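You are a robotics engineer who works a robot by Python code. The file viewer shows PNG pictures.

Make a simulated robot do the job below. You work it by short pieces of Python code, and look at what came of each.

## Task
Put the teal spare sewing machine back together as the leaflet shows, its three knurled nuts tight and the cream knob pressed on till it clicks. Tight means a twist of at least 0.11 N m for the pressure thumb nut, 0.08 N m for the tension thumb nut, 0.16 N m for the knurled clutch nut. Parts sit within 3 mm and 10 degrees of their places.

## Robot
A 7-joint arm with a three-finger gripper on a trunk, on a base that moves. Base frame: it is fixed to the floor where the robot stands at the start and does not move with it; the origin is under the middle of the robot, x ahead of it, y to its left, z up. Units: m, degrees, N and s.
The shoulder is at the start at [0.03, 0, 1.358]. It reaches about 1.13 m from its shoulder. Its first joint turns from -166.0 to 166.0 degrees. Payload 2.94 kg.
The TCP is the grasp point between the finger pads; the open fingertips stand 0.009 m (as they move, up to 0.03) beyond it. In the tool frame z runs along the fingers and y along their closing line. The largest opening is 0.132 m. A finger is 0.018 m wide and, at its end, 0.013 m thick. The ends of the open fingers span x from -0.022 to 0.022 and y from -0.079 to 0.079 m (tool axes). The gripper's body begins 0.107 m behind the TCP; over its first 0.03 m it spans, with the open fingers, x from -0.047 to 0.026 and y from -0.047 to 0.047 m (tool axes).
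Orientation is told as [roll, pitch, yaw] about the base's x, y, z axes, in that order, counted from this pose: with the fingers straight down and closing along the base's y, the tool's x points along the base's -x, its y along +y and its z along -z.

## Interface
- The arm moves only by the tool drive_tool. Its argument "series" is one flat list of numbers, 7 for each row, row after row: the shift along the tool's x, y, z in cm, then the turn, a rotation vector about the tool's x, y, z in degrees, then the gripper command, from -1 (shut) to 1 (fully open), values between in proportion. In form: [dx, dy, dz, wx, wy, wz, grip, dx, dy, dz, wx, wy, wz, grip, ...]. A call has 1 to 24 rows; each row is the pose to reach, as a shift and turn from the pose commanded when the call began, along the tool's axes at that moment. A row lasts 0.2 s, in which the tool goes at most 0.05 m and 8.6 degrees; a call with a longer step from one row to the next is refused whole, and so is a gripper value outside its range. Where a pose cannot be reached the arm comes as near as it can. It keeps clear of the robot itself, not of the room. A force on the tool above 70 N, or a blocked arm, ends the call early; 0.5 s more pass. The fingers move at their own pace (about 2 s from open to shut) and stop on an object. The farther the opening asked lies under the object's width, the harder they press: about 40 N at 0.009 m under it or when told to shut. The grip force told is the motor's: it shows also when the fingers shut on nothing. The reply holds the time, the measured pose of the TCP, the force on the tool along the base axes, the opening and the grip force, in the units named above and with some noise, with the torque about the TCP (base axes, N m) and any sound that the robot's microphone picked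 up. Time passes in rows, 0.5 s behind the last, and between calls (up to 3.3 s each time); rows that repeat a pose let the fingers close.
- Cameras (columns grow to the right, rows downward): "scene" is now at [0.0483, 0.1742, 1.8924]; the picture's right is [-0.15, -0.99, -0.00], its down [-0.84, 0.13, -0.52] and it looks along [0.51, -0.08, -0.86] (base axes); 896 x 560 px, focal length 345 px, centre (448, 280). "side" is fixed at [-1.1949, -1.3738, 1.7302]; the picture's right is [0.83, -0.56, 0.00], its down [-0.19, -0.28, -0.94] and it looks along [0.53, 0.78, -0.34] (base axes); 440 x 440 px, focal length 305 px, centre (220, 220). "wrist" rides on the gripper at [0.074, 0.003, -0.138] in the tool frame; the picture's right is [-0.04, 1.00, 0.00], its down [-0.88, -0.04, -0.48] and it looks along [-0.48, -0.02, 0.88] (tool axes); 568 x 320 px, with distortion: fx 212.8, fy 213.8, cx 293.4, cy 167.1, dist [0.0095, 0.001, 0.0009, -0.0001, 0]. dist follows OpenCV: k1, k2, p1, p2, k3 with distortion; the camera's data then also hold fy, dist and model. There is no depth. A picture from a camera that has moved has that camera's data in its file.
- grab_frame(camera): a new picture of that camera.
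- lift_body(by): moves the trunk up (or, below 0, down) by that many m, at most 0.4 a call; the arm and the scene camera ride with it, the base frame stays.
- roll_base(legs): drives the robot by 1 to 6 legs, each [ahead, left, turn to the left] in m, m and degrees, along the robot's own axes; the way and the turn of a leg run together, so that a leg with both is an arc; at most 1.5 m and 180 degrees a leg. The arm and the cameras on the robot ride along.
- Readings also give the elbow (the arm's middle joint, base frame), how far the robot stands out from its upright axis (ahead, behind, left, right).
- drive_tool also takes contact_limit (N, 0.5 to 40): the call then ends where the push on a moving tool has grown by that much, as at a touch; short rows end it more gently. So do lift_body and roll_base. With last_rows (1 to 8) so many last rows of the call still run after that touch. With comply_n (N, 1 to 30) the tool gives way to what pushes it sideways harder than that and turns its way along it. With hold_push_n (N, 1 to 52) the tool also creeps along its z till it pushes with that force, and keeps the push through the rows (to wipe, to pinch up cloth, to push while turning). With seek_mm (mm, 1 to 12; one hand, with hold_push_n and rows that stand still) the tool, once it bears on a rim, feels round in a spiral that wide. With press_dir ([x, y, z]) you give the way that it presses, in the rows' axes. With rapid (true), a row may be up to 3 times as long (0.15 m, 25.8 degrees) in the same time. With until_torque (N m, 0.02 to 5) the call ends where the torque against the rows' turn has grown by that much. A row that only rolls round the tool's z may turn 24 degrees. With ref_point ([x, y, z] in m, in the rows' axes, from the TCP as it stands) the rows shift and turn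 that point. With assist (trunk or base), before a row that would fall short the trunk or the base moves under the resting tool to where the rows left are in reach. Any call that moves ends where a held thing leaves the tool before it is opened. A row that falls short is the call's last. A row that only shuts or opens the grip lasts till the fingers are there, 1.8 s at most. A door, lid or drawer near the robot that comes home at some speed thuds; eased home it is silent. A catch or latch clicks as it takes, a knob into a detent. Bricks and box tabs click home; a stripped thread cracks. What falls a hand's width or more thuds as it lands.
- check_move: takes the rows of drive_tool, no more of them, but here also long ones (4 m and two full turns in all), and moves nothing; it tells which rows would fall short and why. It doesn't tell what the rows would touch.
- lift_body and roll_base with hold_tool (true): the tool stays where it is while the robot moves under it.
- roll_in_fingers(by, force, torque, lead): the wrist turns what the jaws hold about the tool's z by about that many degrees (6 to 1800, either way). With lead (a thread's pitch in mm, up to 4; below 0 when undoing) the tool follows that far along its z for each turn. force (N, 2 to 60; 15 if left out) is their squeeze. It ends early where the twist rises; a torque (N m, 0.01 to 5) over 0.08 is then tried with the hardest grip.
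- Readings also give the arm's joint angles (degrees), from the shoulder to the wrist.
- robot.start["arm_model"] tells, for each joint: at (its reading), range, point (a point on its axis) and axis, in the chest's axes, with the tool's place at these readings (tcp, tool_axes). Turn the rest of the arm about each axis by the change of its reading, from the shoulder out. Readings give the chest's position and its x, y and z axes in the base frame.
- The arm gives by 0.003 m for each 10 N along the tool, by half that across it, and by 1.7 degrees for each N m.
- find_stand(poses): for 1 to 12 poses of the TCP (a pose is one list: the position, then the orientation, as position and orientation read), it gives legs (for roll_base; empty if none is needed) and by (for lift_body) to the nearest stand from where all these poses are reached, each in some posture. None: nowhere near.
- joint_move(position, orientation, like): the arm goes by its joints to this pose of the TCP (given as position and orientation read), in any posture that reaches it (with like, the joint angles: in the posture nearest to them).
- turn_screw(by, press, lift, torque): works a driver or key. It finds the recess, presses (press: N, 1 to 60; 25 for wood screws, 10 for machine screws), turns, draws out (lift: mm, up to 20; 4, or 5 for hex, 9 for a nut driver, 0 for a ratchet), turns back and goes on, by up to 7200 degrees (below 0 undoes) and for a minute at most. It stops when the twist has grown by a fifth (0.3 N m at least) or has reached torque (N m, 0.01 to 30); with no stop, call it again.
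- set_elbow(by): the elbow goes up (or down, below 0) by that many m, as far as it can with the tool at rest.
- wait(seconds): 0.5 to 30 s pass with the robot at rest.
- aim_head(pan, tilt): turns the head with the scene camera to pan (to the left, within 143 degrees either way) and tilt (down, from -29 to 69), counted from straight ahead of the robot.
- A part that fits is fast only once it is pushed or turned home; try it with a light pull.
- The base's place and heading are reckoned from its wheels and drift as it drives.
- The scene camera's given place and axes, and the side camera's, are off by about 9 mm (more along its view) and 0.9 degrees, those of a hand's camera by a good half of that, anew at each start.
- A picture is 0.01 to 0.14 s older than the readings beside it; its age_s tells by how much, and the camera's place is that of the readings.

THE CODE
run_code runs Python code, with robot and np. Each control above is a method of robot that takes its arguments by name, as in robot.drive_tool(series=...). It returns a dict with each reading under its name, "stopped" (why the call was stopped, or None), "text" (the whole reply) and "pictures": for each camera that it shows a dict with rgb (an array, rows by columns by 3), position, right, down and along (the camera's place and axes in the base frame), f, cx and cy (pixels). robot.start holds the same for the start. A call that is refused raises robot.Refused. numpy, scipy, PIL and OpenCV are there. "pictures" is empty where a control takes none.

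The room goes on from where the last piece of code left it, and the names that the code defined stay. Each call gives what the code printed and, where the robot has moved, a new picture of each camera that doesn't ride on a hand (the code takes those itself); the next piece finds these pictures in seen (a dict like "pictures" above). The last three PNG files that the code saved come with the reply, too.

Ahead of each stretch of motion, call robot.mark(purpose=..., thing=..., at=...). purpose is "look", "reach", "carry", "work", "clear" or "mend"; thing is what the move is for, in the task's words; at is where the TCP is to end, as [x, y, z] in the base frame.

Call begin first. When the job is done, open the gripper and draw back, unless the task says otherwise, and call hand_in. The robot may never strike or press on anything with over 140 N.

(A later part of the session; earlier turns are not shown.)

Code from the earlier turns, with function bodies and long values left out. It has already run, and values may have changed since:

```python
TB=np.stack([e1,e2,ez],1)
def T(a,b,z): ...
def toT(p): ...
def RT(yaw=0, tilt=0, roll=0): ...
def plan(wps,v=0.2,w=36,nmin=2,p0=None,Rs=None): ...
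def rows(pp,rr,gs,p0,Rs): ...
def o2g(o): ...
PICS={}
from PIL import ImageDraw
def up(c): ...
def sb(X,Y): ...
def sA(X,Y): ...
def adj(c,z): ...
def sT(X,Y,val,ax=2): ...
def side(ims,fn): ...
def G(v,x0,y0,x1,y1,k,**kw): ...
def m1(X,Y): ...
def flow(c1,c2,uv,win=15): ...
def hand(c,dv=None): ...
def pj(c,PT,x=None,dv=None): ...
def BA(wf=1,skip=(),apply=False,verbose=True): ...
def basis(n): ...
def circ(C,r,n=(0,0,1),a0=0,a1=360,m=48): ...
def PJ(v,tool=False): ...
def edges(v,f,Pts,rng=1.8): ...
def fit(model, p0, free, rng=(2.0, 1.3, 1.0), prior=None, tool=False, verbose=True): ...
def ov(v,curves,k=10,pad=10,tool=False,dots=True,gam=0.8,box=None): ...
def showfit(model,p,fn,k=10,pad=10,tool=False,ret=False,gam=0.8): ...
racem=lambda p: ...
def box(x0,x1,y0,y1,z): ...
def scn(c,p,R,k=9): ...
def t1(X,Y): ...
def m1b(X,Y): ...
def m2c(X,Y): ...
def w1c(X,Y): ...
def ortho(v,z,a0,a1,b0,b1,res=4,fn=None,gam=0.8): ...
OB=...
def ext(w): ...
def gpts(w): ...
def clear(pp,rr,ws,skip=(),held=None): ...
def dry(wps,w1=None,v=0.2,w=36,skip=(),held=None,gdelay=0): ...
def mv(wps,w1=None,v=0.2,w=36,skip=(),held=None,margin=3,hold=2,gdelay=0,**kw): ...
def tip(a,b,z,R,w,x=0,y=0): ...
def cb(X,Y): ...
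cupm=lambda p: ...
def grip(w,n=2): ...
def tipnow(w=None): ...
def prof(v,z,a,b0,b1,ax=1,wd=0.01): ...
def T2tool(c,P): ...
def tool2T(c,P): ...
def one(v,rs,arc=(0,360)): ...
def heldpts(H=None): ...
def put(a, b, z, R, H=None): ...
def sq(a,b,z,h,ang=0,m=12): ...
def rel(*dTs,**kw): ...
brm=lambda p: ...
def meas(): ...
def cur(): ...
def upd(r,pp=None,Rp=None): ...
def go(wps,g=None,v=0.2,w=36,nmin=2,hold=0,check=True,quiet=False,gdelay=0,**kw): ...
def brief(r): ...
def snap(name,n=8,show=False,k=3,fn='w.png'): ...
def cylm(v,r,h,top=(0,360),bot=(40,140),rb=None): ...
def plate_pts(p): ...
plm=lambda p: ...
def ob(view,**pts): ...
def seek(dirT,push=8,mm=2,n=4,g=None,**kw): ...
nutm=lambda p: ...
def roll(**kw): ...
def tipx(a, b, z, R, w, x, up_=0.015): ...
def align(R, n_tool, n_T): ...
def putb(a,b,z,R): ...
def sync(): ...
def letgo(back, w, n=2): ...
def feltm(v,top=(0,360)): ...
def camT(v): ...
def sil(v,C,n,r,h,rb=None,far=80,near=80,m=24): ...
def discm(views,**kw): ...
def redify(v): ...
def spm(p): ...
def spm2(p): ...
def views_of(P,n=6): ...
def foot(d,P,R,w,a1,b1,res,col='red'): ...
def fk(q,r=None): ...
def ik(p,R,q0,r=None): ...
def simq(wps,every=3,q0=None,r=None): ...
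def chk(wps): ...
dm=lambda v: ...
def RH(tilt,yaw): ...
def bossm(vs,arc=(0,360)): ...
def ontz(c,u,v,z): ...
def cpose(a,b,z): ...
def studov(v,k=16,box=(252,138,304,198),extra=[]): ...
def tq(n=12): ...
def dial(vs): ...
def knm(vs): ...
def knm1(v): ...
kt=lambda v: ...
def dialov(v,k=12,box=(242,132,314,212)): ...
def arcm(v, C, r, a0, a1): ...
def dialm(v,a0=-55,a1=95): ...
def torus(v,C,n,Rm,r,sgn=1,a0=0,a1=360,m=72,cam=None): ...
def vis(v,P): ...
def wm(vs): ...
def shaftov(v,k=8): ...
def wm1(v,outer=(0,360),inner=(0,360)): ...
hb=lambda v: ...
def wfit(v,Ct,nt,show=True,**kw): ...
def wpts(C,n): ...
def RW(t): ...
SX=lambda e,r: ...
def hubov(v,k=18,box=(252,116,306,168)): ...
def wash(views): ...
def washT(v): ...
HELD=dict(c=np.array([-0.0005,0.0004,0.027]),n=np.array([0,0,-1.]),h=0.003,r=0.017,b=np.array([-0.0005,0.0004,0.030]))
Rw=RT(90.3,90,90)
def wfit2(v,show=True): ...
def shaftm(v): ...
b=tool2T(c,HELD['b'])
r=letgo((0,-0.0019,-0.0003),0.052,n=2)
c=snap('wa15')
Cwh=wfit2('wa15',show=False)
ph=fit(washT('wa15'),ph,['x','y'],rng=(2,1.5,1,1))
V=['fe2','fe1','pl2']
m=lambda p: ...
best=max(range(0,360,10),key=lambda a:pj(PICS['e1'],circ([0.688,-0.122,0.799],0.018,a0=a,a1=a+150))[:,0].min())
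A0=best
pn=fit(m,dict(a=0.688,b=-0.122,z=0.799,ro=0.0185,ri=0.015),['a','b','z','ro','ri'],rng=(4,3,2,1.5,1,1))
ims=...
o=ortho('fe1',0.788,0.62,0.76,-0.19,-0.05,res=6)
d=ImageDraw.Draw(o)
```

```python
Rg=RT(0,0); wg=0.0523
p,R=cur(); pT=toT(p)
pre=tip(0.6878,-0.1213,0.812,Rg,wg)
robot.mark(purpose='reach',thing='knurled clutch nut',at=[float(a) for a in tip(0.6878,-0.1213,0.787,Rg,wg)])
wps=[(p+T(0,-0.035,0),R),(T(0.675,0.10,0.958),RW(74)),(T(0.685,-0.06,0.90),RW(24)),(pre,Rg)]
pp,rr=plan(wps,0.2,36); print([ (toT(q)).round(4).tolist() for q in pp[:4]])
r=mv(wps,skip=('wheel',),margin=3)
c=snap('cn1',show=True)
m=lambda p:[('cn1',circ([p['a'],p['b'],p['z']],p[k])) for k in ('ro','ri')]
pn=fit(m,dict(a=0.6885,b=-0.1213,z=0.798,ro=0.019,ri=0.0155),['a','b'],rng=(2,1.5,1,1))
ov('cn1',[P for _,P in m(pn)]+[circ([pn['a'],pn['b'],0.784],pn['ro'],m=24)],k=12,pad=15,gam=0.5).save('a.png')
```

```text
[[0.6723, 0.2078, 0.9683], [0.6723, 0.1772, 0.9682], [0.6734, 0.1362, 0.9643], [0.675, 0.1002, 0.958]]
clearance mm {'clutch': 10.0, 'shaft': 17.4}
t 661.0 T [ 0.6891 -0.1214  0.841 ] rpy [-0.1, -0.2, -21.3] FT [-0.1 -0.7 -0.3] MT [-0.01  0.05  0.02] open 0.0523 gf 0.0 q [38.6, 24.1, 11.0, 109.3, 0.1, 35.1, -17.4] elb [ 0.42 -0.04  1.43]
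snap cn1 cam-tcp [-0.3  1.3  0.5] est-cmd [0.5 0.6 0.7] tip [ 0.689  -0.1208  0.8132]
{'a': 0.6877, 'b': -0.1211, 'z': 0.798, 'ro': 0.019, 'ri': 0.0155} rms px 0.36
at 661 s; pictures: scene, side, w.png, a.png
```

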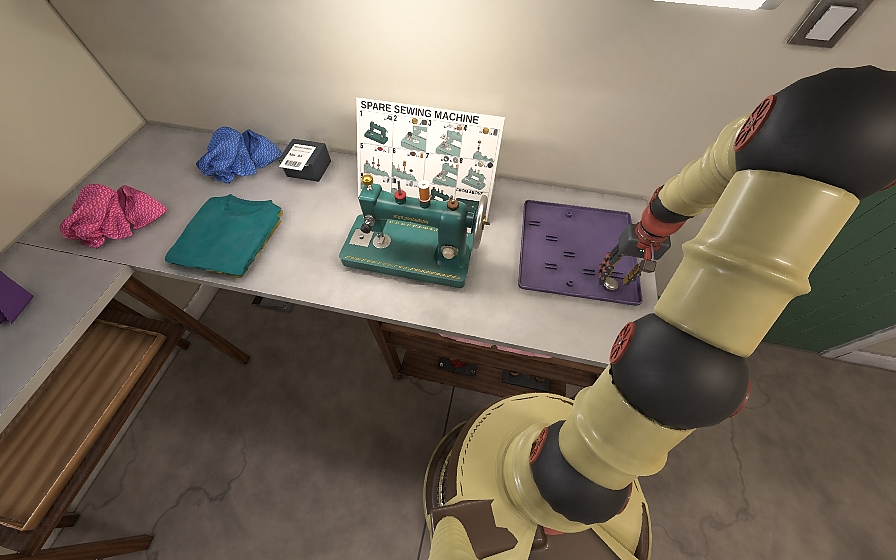

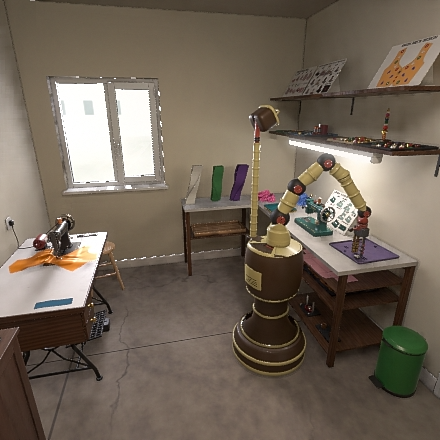

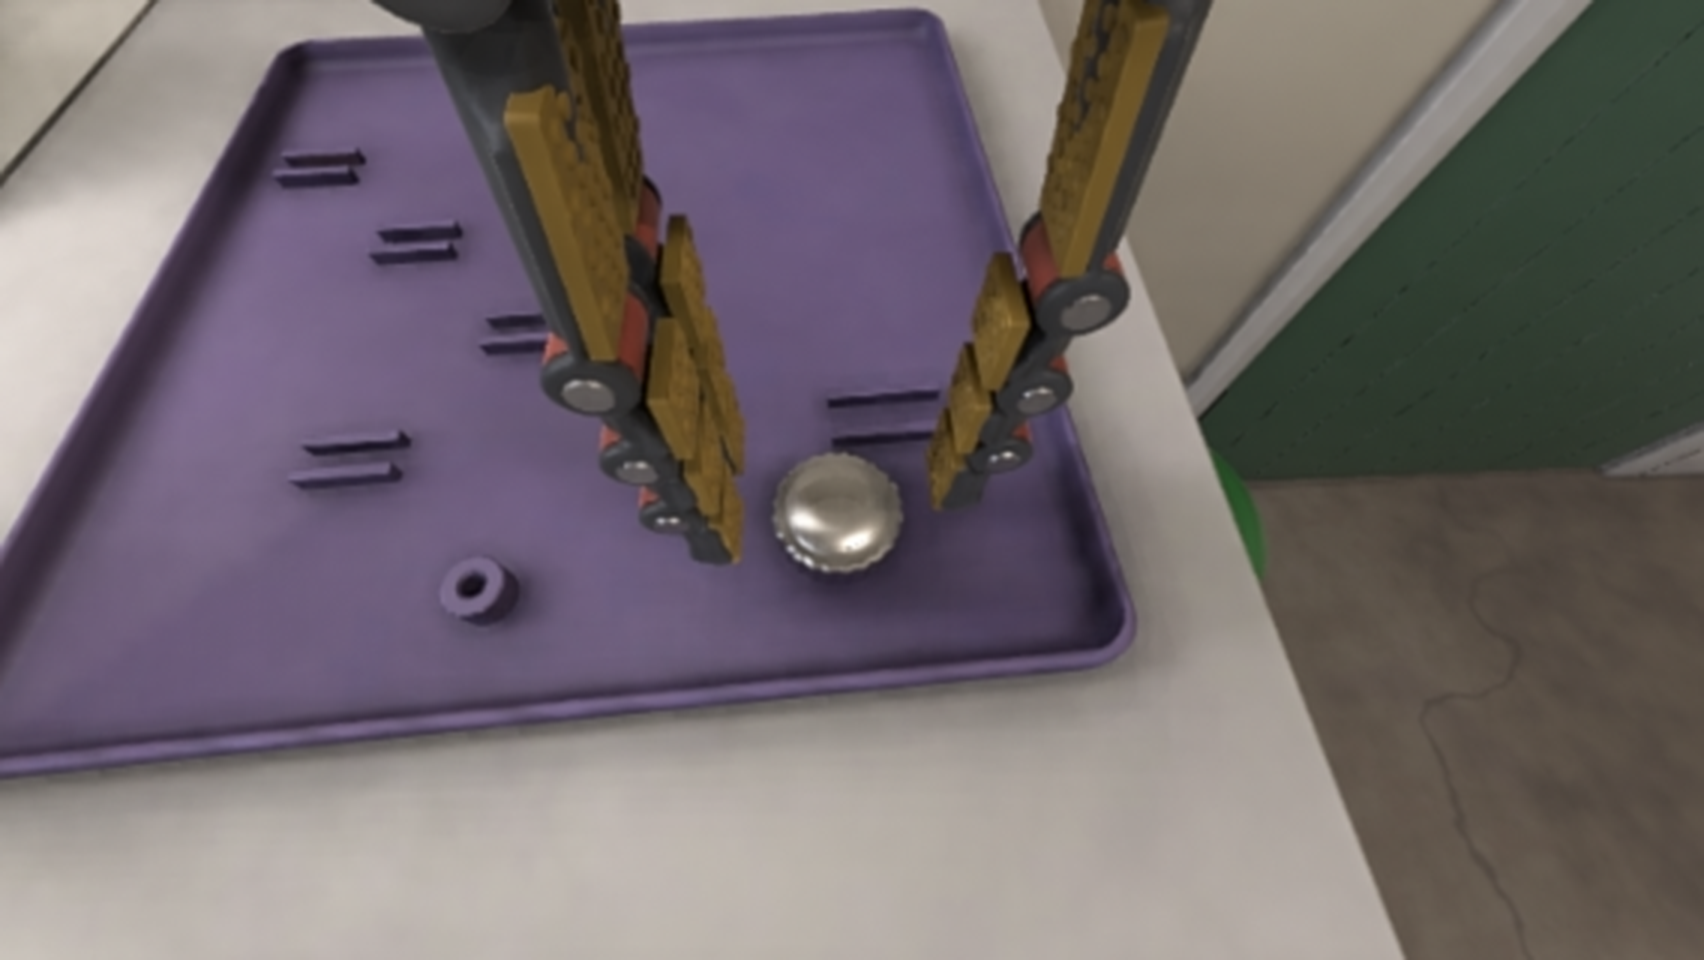

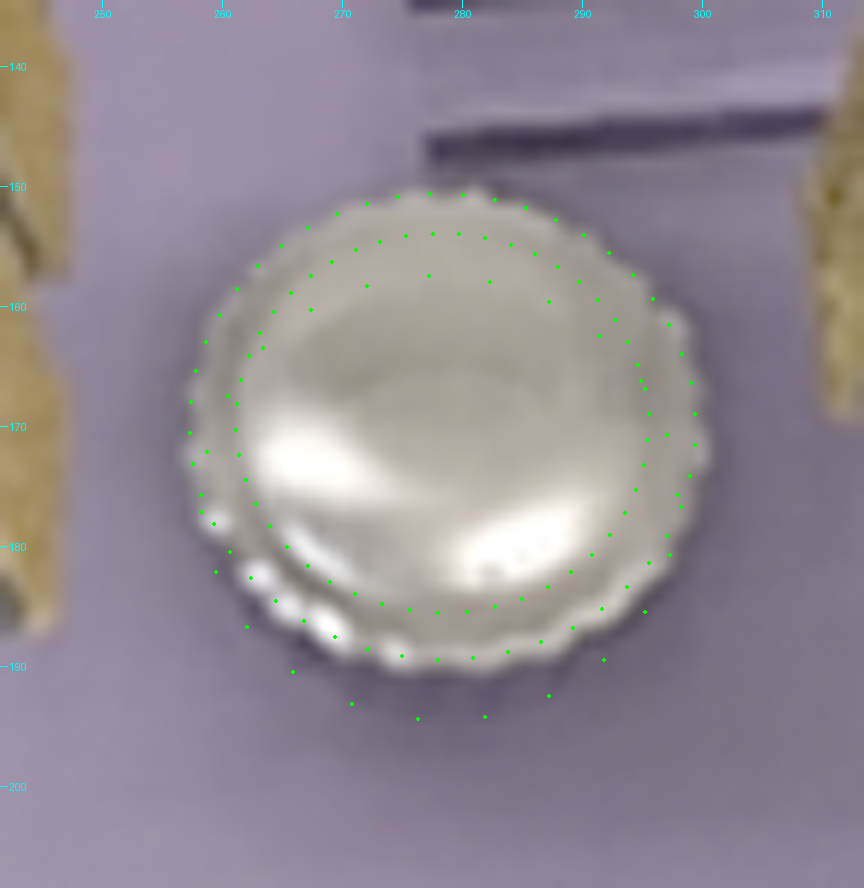

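```python
R=cur()[1]
pg=T(pn['a'],pn['b'],0.798)-R@np.array([-0.0007,0.0003,ext(0.038)-0.0112])
r=go([(pg,Rg)],g=o2g(0.046),v=0.05,hold=1,check=False)
c=snap('cn2')
def nutT(v,ks=('ro','ri')):
    def m(p):
        c=PICS[v]; C=tool2T(c,[p['x'],p['y'],p['z']]); n=(hand(c)[1]@np.array([p['nx'],p['ny'],-1.]))@TB; n/=np.linalg.norm(n)
        return [(v,circ(C,p[k],n)) for k in ks]
    return m
Ct=T2tool(c,np.array([pn['a'],pn['b'],0.798]))
qn=fit(nutT('cn2'),dict(x=Ct[0],y=Ct[1],z=Ct[2],nx=0,ny=0,ro=0.0192,ri=0.0155),['x','y'],rng=(2,1.5,1,1))
ov('cn2',[P for _,P in nutT('cn2')(qn)],k=12,pad=20,gam=0.5).save('a.png')
```

```text
t 662.2 T [ 0.6867 -0.1227  0.8148] rpy [0.0, -0.1, -21.1] FT [ 0.  -0.9 -0.5] MT [-0.02 -0.02  0.03] open 0.0464 gf 0.0 q [38.8, 25.9, 12.3, 109.0, 0.1, 32.4, -17.6] elb [ 0.43 -0.04  1.41]
snap cn2 cam-tcp [0.6 2.  0.5] est-cmd [ 0.2  0.3 -0.5] tip [ 0.687  -0.1217  0.7861]
{'x': 0.0001, 'y': 0.0006, 'z': 0.017, 'nx': 0.0, 'ny': 0.0, 'ro': 0.0192, 'ri': 0.0155} rms px 0.32
at 662 s; pictures: scene, side, a.png
```

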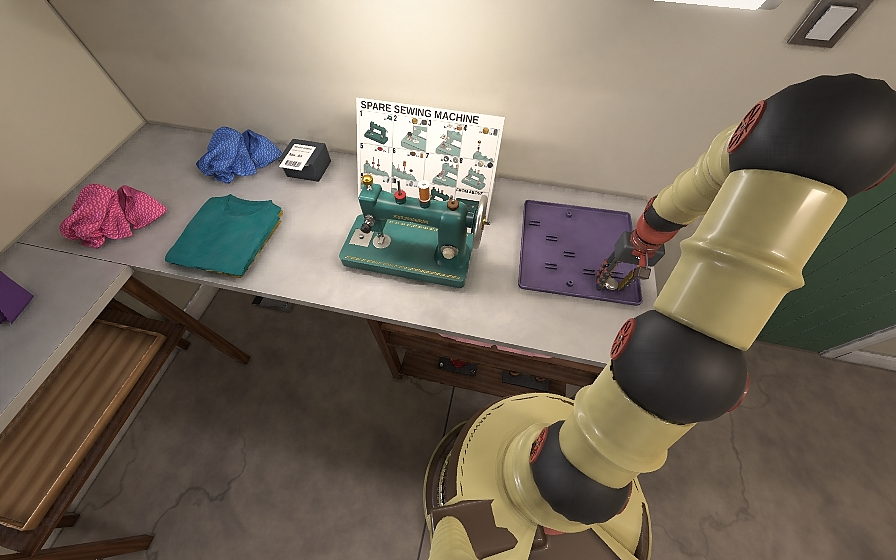

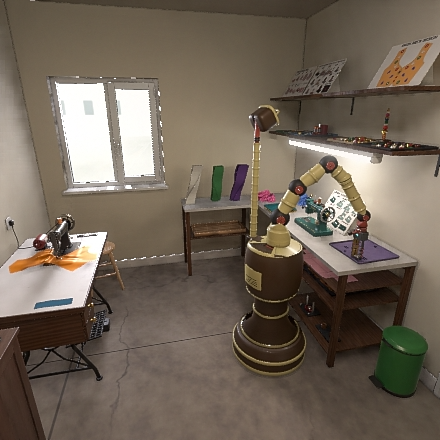

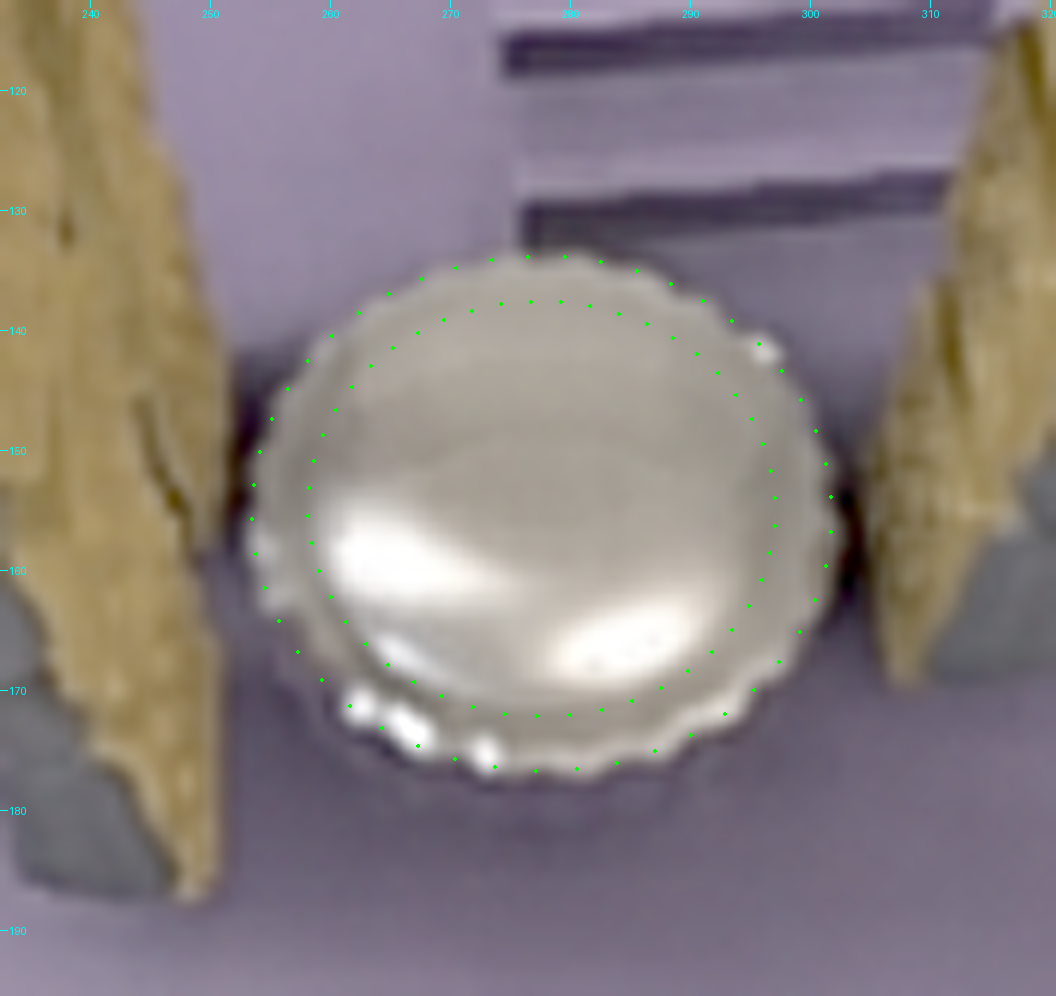

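```python
p,R=cur()
r=go([(p+T(-0.0007,0.0003,0.0008),R)],g=o2g(0.0318),v=0.01,check=False,hold=4)
c=snap('cn3')
Ct=T2tool(c,np.array([pn['a'],pn['b'],0.798])); print(Ct, 'floor in tool',T2tool(c,np.array([pn['a'],pn['b'],0.784])))
qn=fit(nutT('cn3'),dict(x=-0.0005,y=0.0003,z=Ct[2],nx=0,ny=0,ro=0.0192,ri=0.0155),['x','y'],rng=(2,1.5,1,1))
ov('cn3',[P for _,P in nutT('cn3')(qn)],k=12,pad=20,gam=0.5).save('a.png')
```

```text
t 664.2 T [ 0.6849 -0.1216  0.8142] rpy [-0.1, 0.1, -21.2] FT [-0.1  0.1  0. ] MT [ 0.   -0.01  0.  ] open 0.0391 gf 24.2 q [38.7, 25.8, 12.4, 109.1, 0.1, 32.5, -17.6] elb [ 0.43 -0.04  1.41]
snap cn3 cam-tcp [0.3 2.1 1.9] est-cmd [-0.6  0.9  0.1] tip [ 0.6849 -0.1206  0.7857]
[-0.0027 -0.0005  0.0171] floor in tool [-0.0028 -0.0006  0.0311]
{'x': -0.0, 'y': 0.0003, 'z': 0.0171, 'nx': 0.0, 'ny': 0.0, 'ro': 0.0192, 'ri': 0.0155} rms px 0.36
at 664 s; pictures: scene, side, a.png
```

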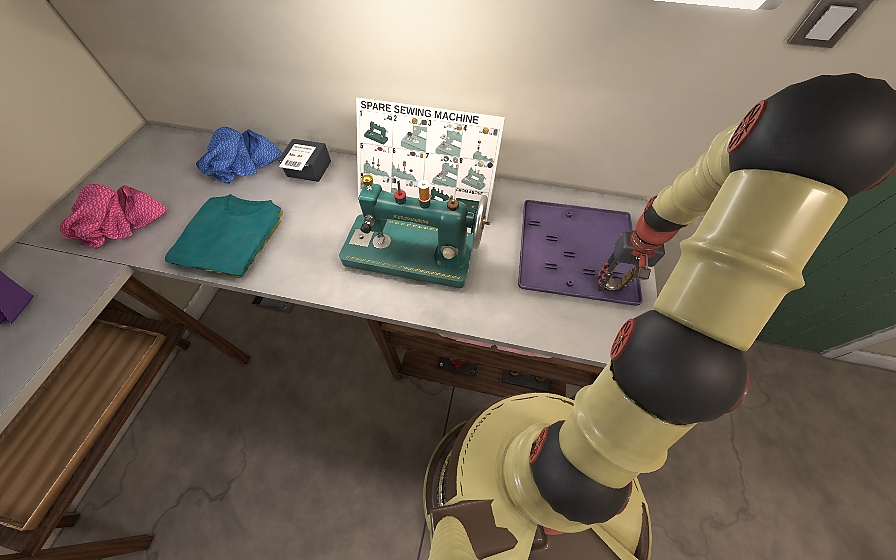

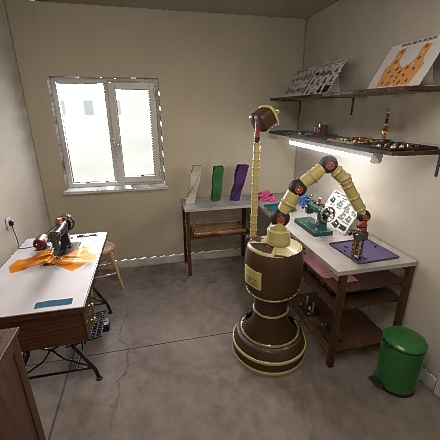

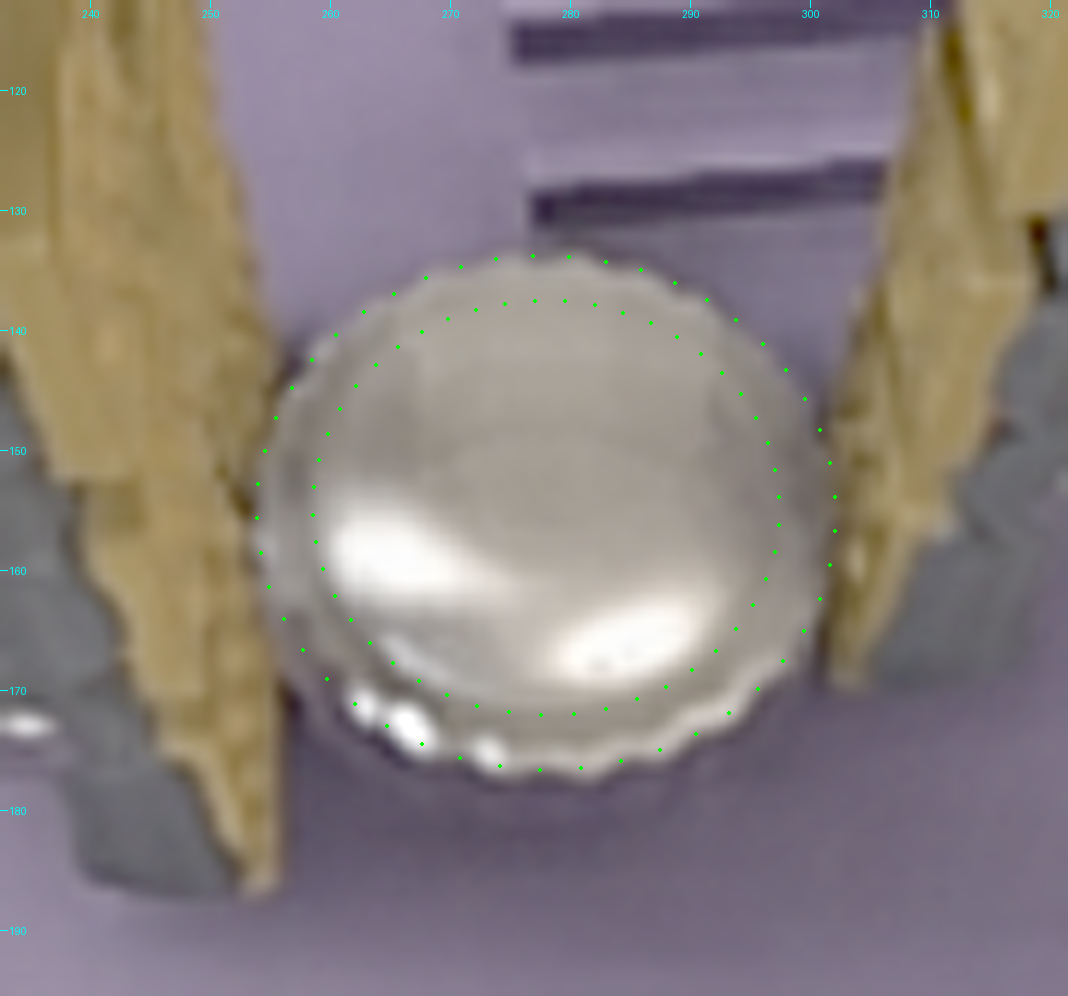

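```python
HELD=dict(c=np.array([-0.0002,0.0003,0.0174]),n=np.array([0,0,-1.]),h=0.014,r=0.0195,b=np.array([-0.0002,0.0003,0.0314]))
OB.pop('clutch',None)
pre=putb(0.6730,0.2215,0.9701,Rw)
robot.mark(purpose='carry',thing='knurled clutch nut',at=[float(a) for a in putb(0.673,0.237,0.9701,Rw)])
p,R=cur()
wps=[(p+T(0,0.002,0.03),R),(T(0.683,-0.06,0.905),RW(24)),(T(0.675,0.10,0.958),RW(74)),(pre,Rw)]
r=mv(wps,v=0.2,held=heldpts(),skip=('table',))
c=snap('cn4',show=True)
Cwh=wfit2('cn4')
qn=fit(nutT('cn4',('ro',)),qn,['x','y'],rng=(2,1.5,1,1))
b=tool2T(c,HELD['b']); print(Cwh,b,'shaft - nut mm',((Cwh+[-0.0002,0,0.00035]-b)*1e3).round(1),hand(c)[1][:,2]@TB)
ov('cn4',[P for _,P in nutT('cn4')(qn)],k=12,pad=15,gam=0.6).save('a.png')
```

```text
clearance mm {'shaft': 11.7, 'wheel': 24.9}
t 668.1 T [0.6743 0.1908 0.9715] rpy [90.0, 0.0, -20.8] FT [-0.1  0.1 -1.1] MT [ 0.01 -0.01  0.01] open 0.0391 gf 24.4 q [34.4, 34.8, 16.8, 108.8, 77.2, 94.5, -71.2] elb [ 0.5  -0.04  1.35]
snap cn4 cam-tcp [0.5 0.3 1.4] est-cmd [0.9 0.5 1.5] tip [0.6742 0.2204 0.9722]
{'a': 0.6725, 'b': 0.254, 'z': 0.9696} rms px 0.37
{'x': -0.0002, 'y': -0.0004, 'z': 0.0171, 'nx': 0.0, 'ny': 0.0, 'ro': 0.0192, 'ri': 0.0155} rms px 0.34
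[0.6725 0.254  0.9696] [0.6744 0.2223 0.9725] shaft - nut mm [-2.1 31.7 -2.5] [-0.0085  1.     -0.    ]
at 668 s; pictures: scene, side, w.png, b.png, a.png
```

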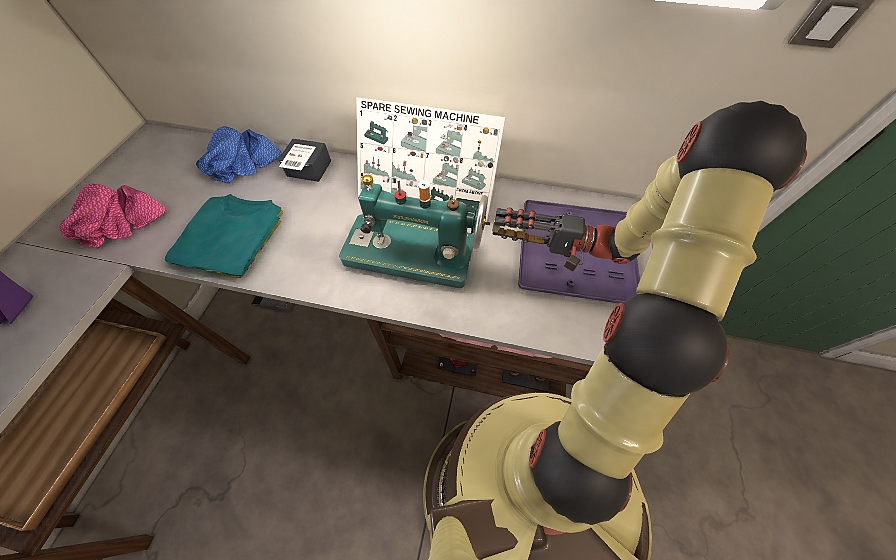

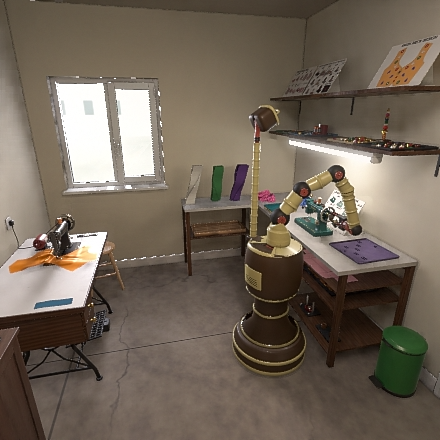

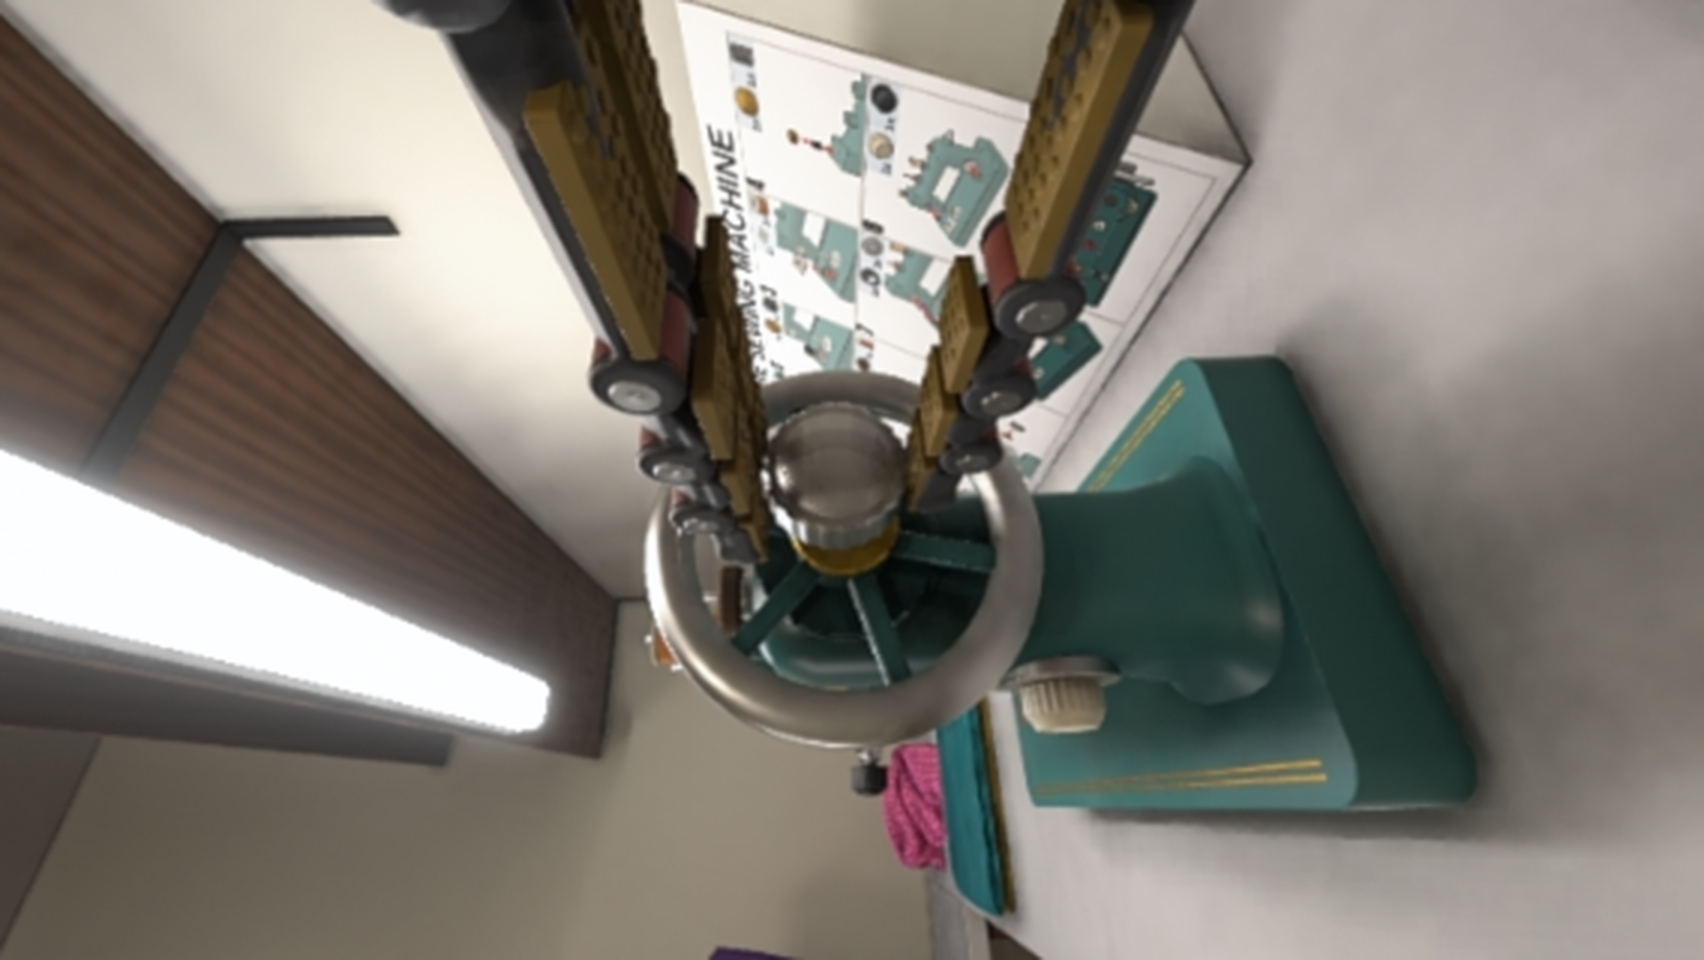

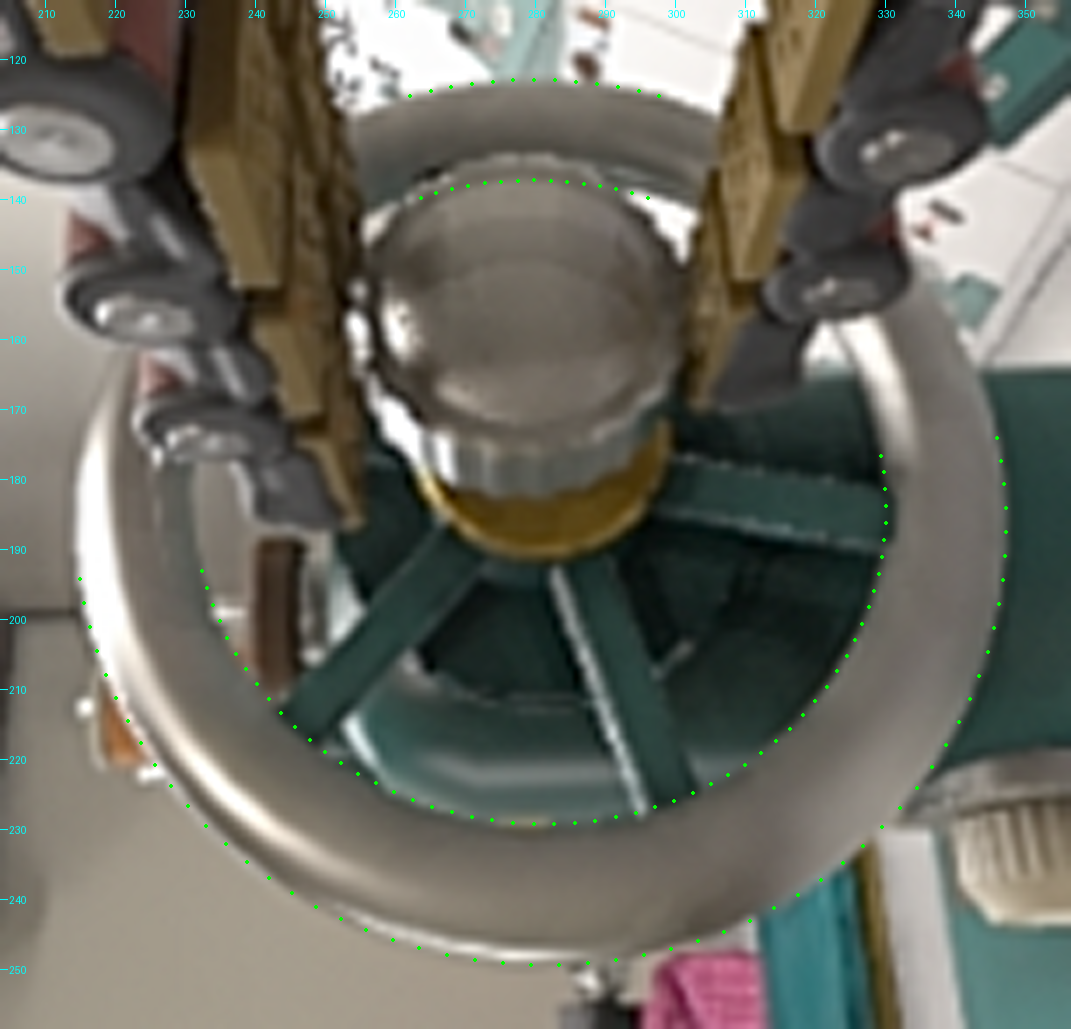

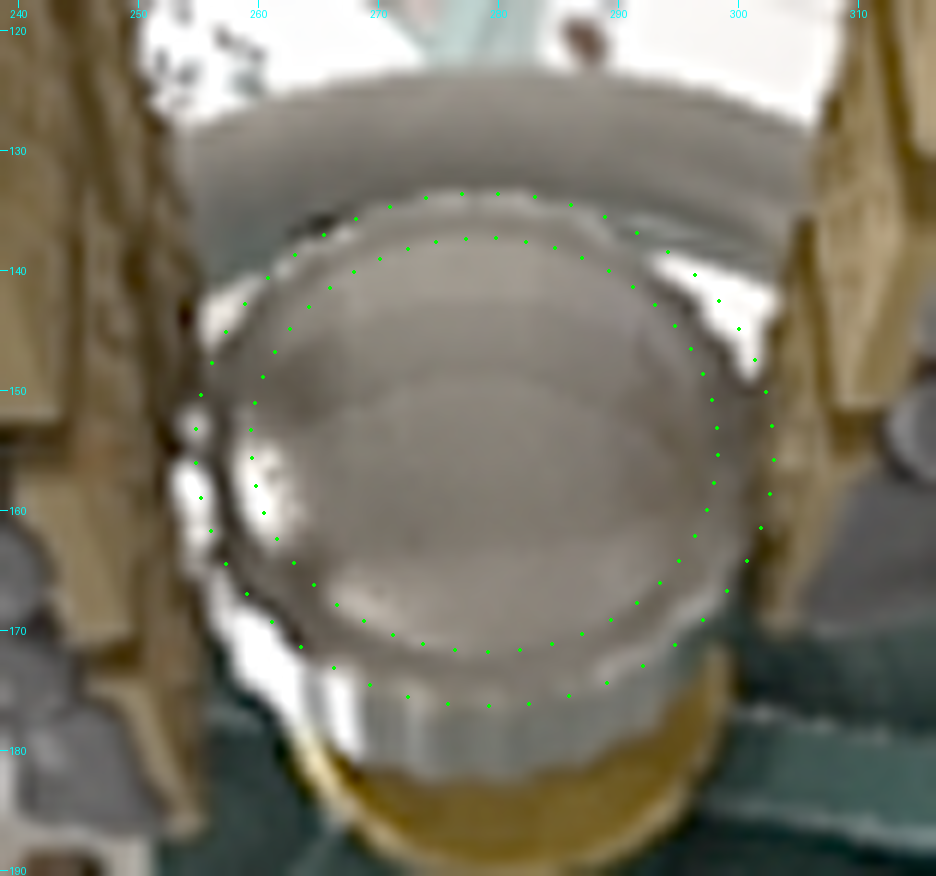

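```python
r=rel((-0.0020,0.0052,-0.0023),v=0.015,hold=1)
c=snap('cn5')
Cwh=wfit2('cn5',show=False)
b=tool2T(c,HELD['b']); print(Cwh,b,'shaft - nut mm',((Cwh+[-0.0002,0,0.00035]-b)*1e3).round(1),hand(c)[1][:,2]@TB)
n_=np.array([0,-1,0.])
ov('cn5',[circ(tool2T(c,HELD['c']),0.0192,n_),circ(b,0.0194,n_,m=36),circ(Cwh+[0,-0.0095,0],0.0168,n_,m=36)],k=14,pad=8,gam=0.6).save('a.png')
```

```text
t 669.1 T [0.6722 0.1966 0.9699] rpy [90.1, 0.1, -20.8] FT [-0.2  0.6 -1.6] MT [-0.02  0.02 -0.01] open 0.0391 gf 24.0 q [33.9, 34.8, 17.2, 109.1, 77.6, 94.3, -71.8] elb [ 0.5  -0.03  1.35]
snap cn5 cam-tcp [-1.  -0.8 -1.6] est-cmd [-0.7 -0.1 -0.8] tip [0.6713 0.2257 0.9691]
{'a': 0.6727, 'b': 0.2542, 'z': 0.9698} rms px 0.33
[0.6727 0.2542 0.9698] [0.6715 0.2276 0.9694] shaft - nut mm [ 1.  26.6  0.7] [-0.012   0.9999  0.0019]
at 669 s; pictures: scene, side, a.png
```

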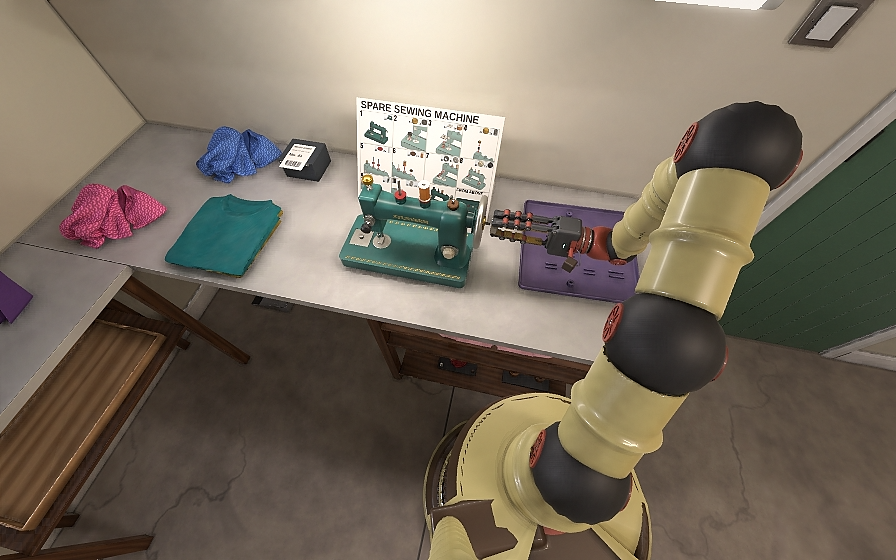

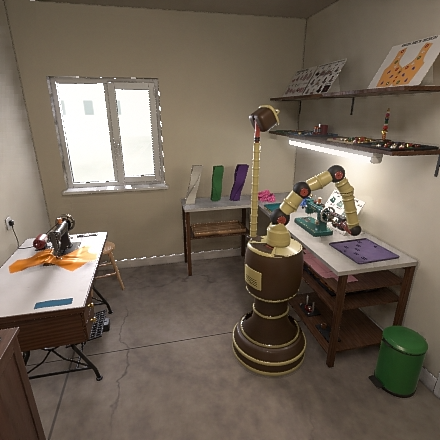

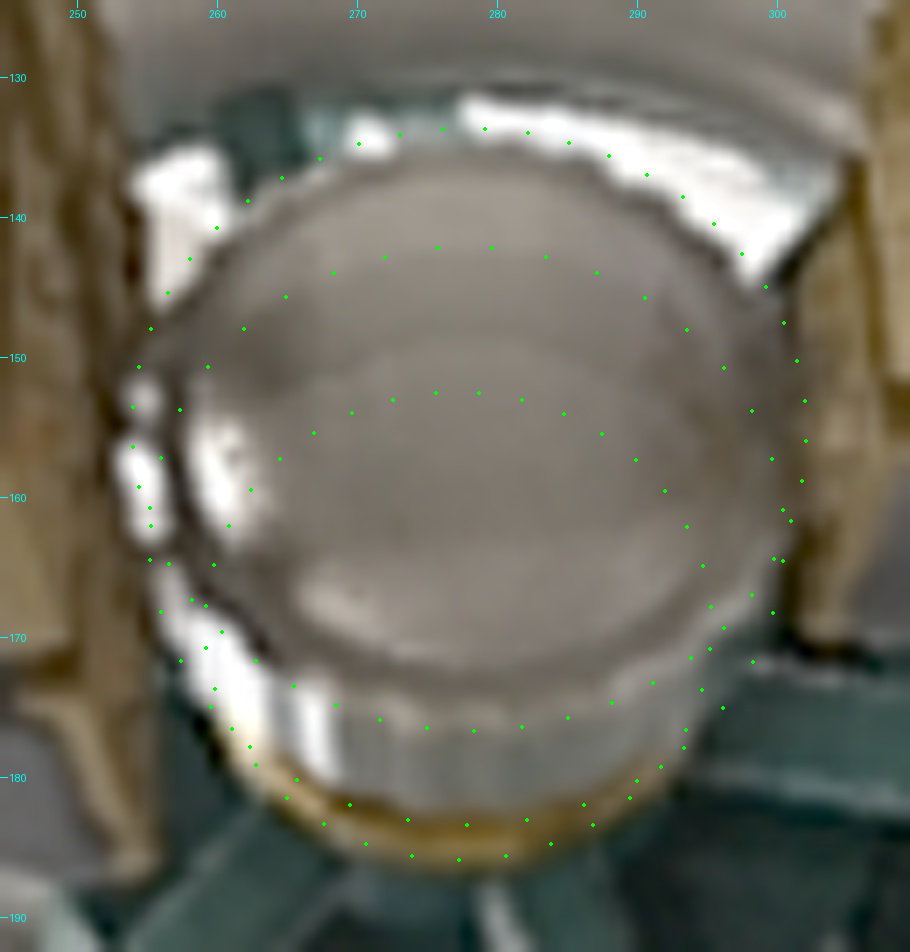

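```python
r=rel((0.0008,0.0015,0.0005),(0.0008,0.0165,0.0005),v=0.01,contact_limit=5)
c=snap('cn6')
Cwh=wfit2('cn6',show=False)
b=tool2T(c,HELD['b']); print(Cwh,b,'shaft - nut mm',((Cwh+[-0.0002,0,0.00035]-b)*1e3).round(1),hand(c)[1][:,2]@TB)
ov('cn6',[circ(tool2T(c,HELD['c']),0.0192,n_),circ(b,0.0194,n_,m=36)],k=14,pad=8,gam=0.6).save('a.png')
```

```text
t 671.4 T [0.6722 0.2059 0.9709] rpy [90.1, 0.0, -20.8] FT [-0.2 -0.5 -1.9] MT [0.01 0.   0.  ] open 0.0391 gf 24.2 q [32.7, 34.5, 17.4, 109.3, 78.8, 93.9, -71.9] elb [ 0.5  -0.03  1.35]
   >> stopped in row 9: the force on the tool changed by as much as was asked; the commanded pose now lies on the row's line, as far along as the tool got
snap cn6 cam-tcp [-0.8 -0.1 -1.5] est-cmd [-0.4 -0.1 -0.8] tip [0.6715 0.2354 0.9702]
{'a': 0.6723, 'b': 0.2526, 'z': 0.97} rms px 0.37
[0.6723 0.2526 0.97  ] [0.6717 0.2373 0.9705] shaft - nut mm [ 0.5 15.3 -0.1] [-0.0107  0.9999  0.0013]
at 671 s; pictures: scene, side, a.png
```

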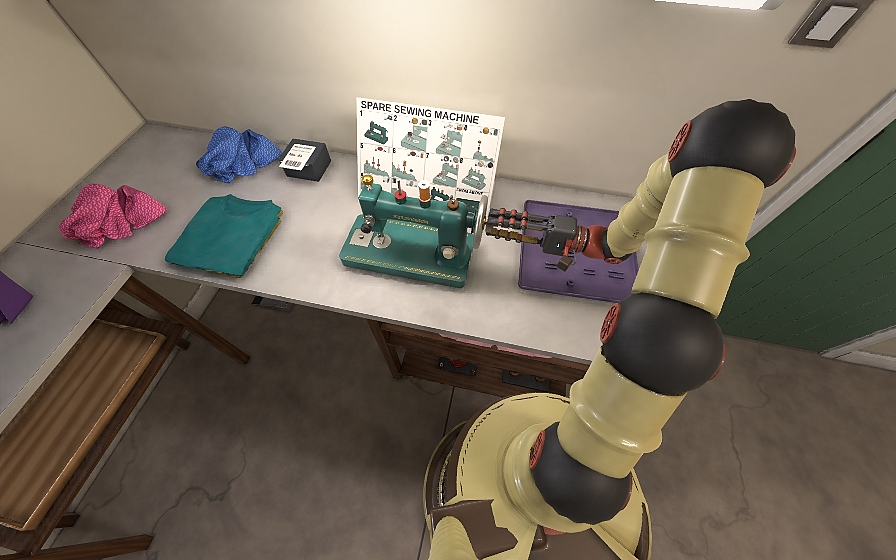

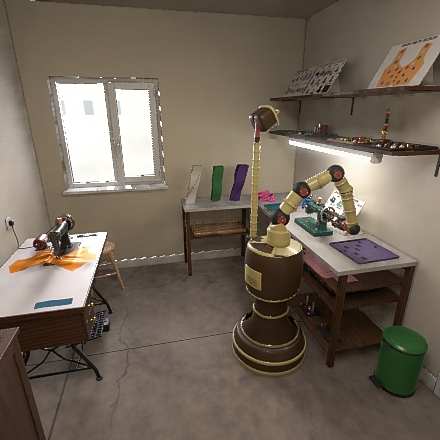

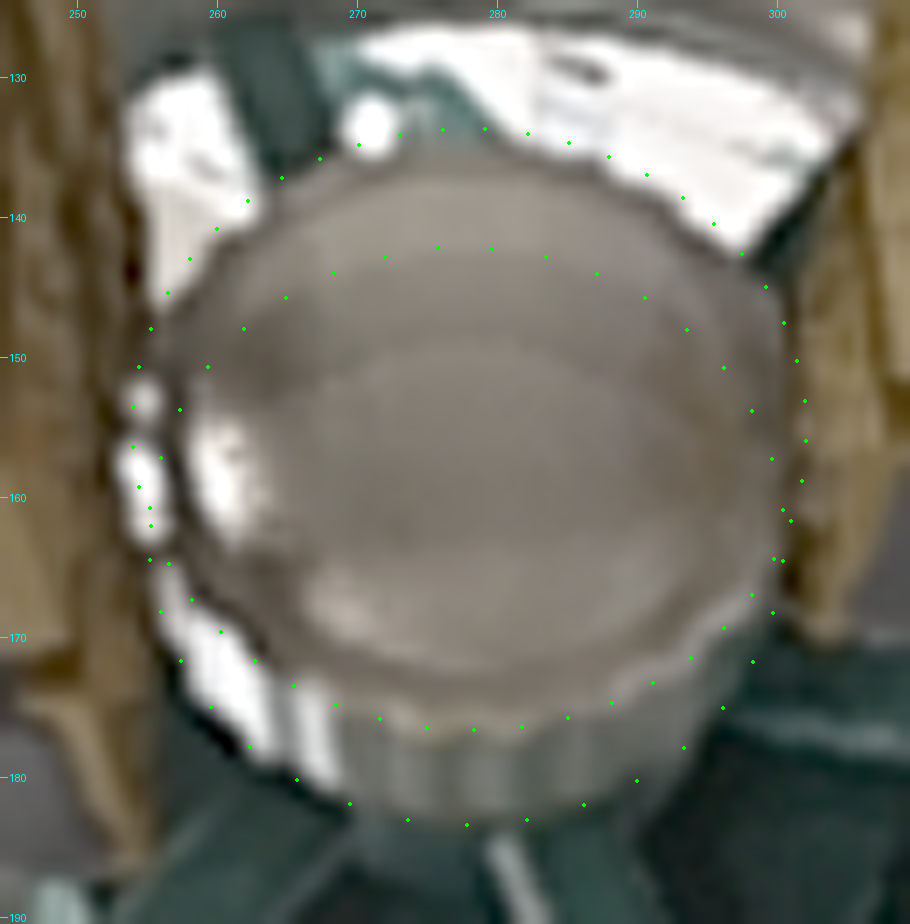

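```python
robot.mark(purpose='work',thing='knurled clutch nut',at=[float(a) for a in T(0.6722,0.2115,0.9705)])
r=roll(by=1800,force=15,torque=0.20,lead=1.25)
c=snap('cn7',show=True)
```

```text
t 734.0 T [0.6717 0.2116 0.9704] rpy [-89.5, -41.0, 158.0] FT [ 0.2  0.1 -0.6] MT [-0.03  0.03  0.  ] open 0.0579 gf 0.0 q [32.2, 33.0, 19.0, 109.2, 80.1, 93.1, 149.1] elb [ 0.5  -0.02  1.35]
   >> fingers rolled: 1120.0
   >> strokes: 7
snap cn7 cam-tcp [-1.3  0.4 -1.1] est-cmd [-0.6  0.2 -0.5] tip [0.6713 0.239  0.9697]
at 734 s; pictures: scene, side, w.png
```

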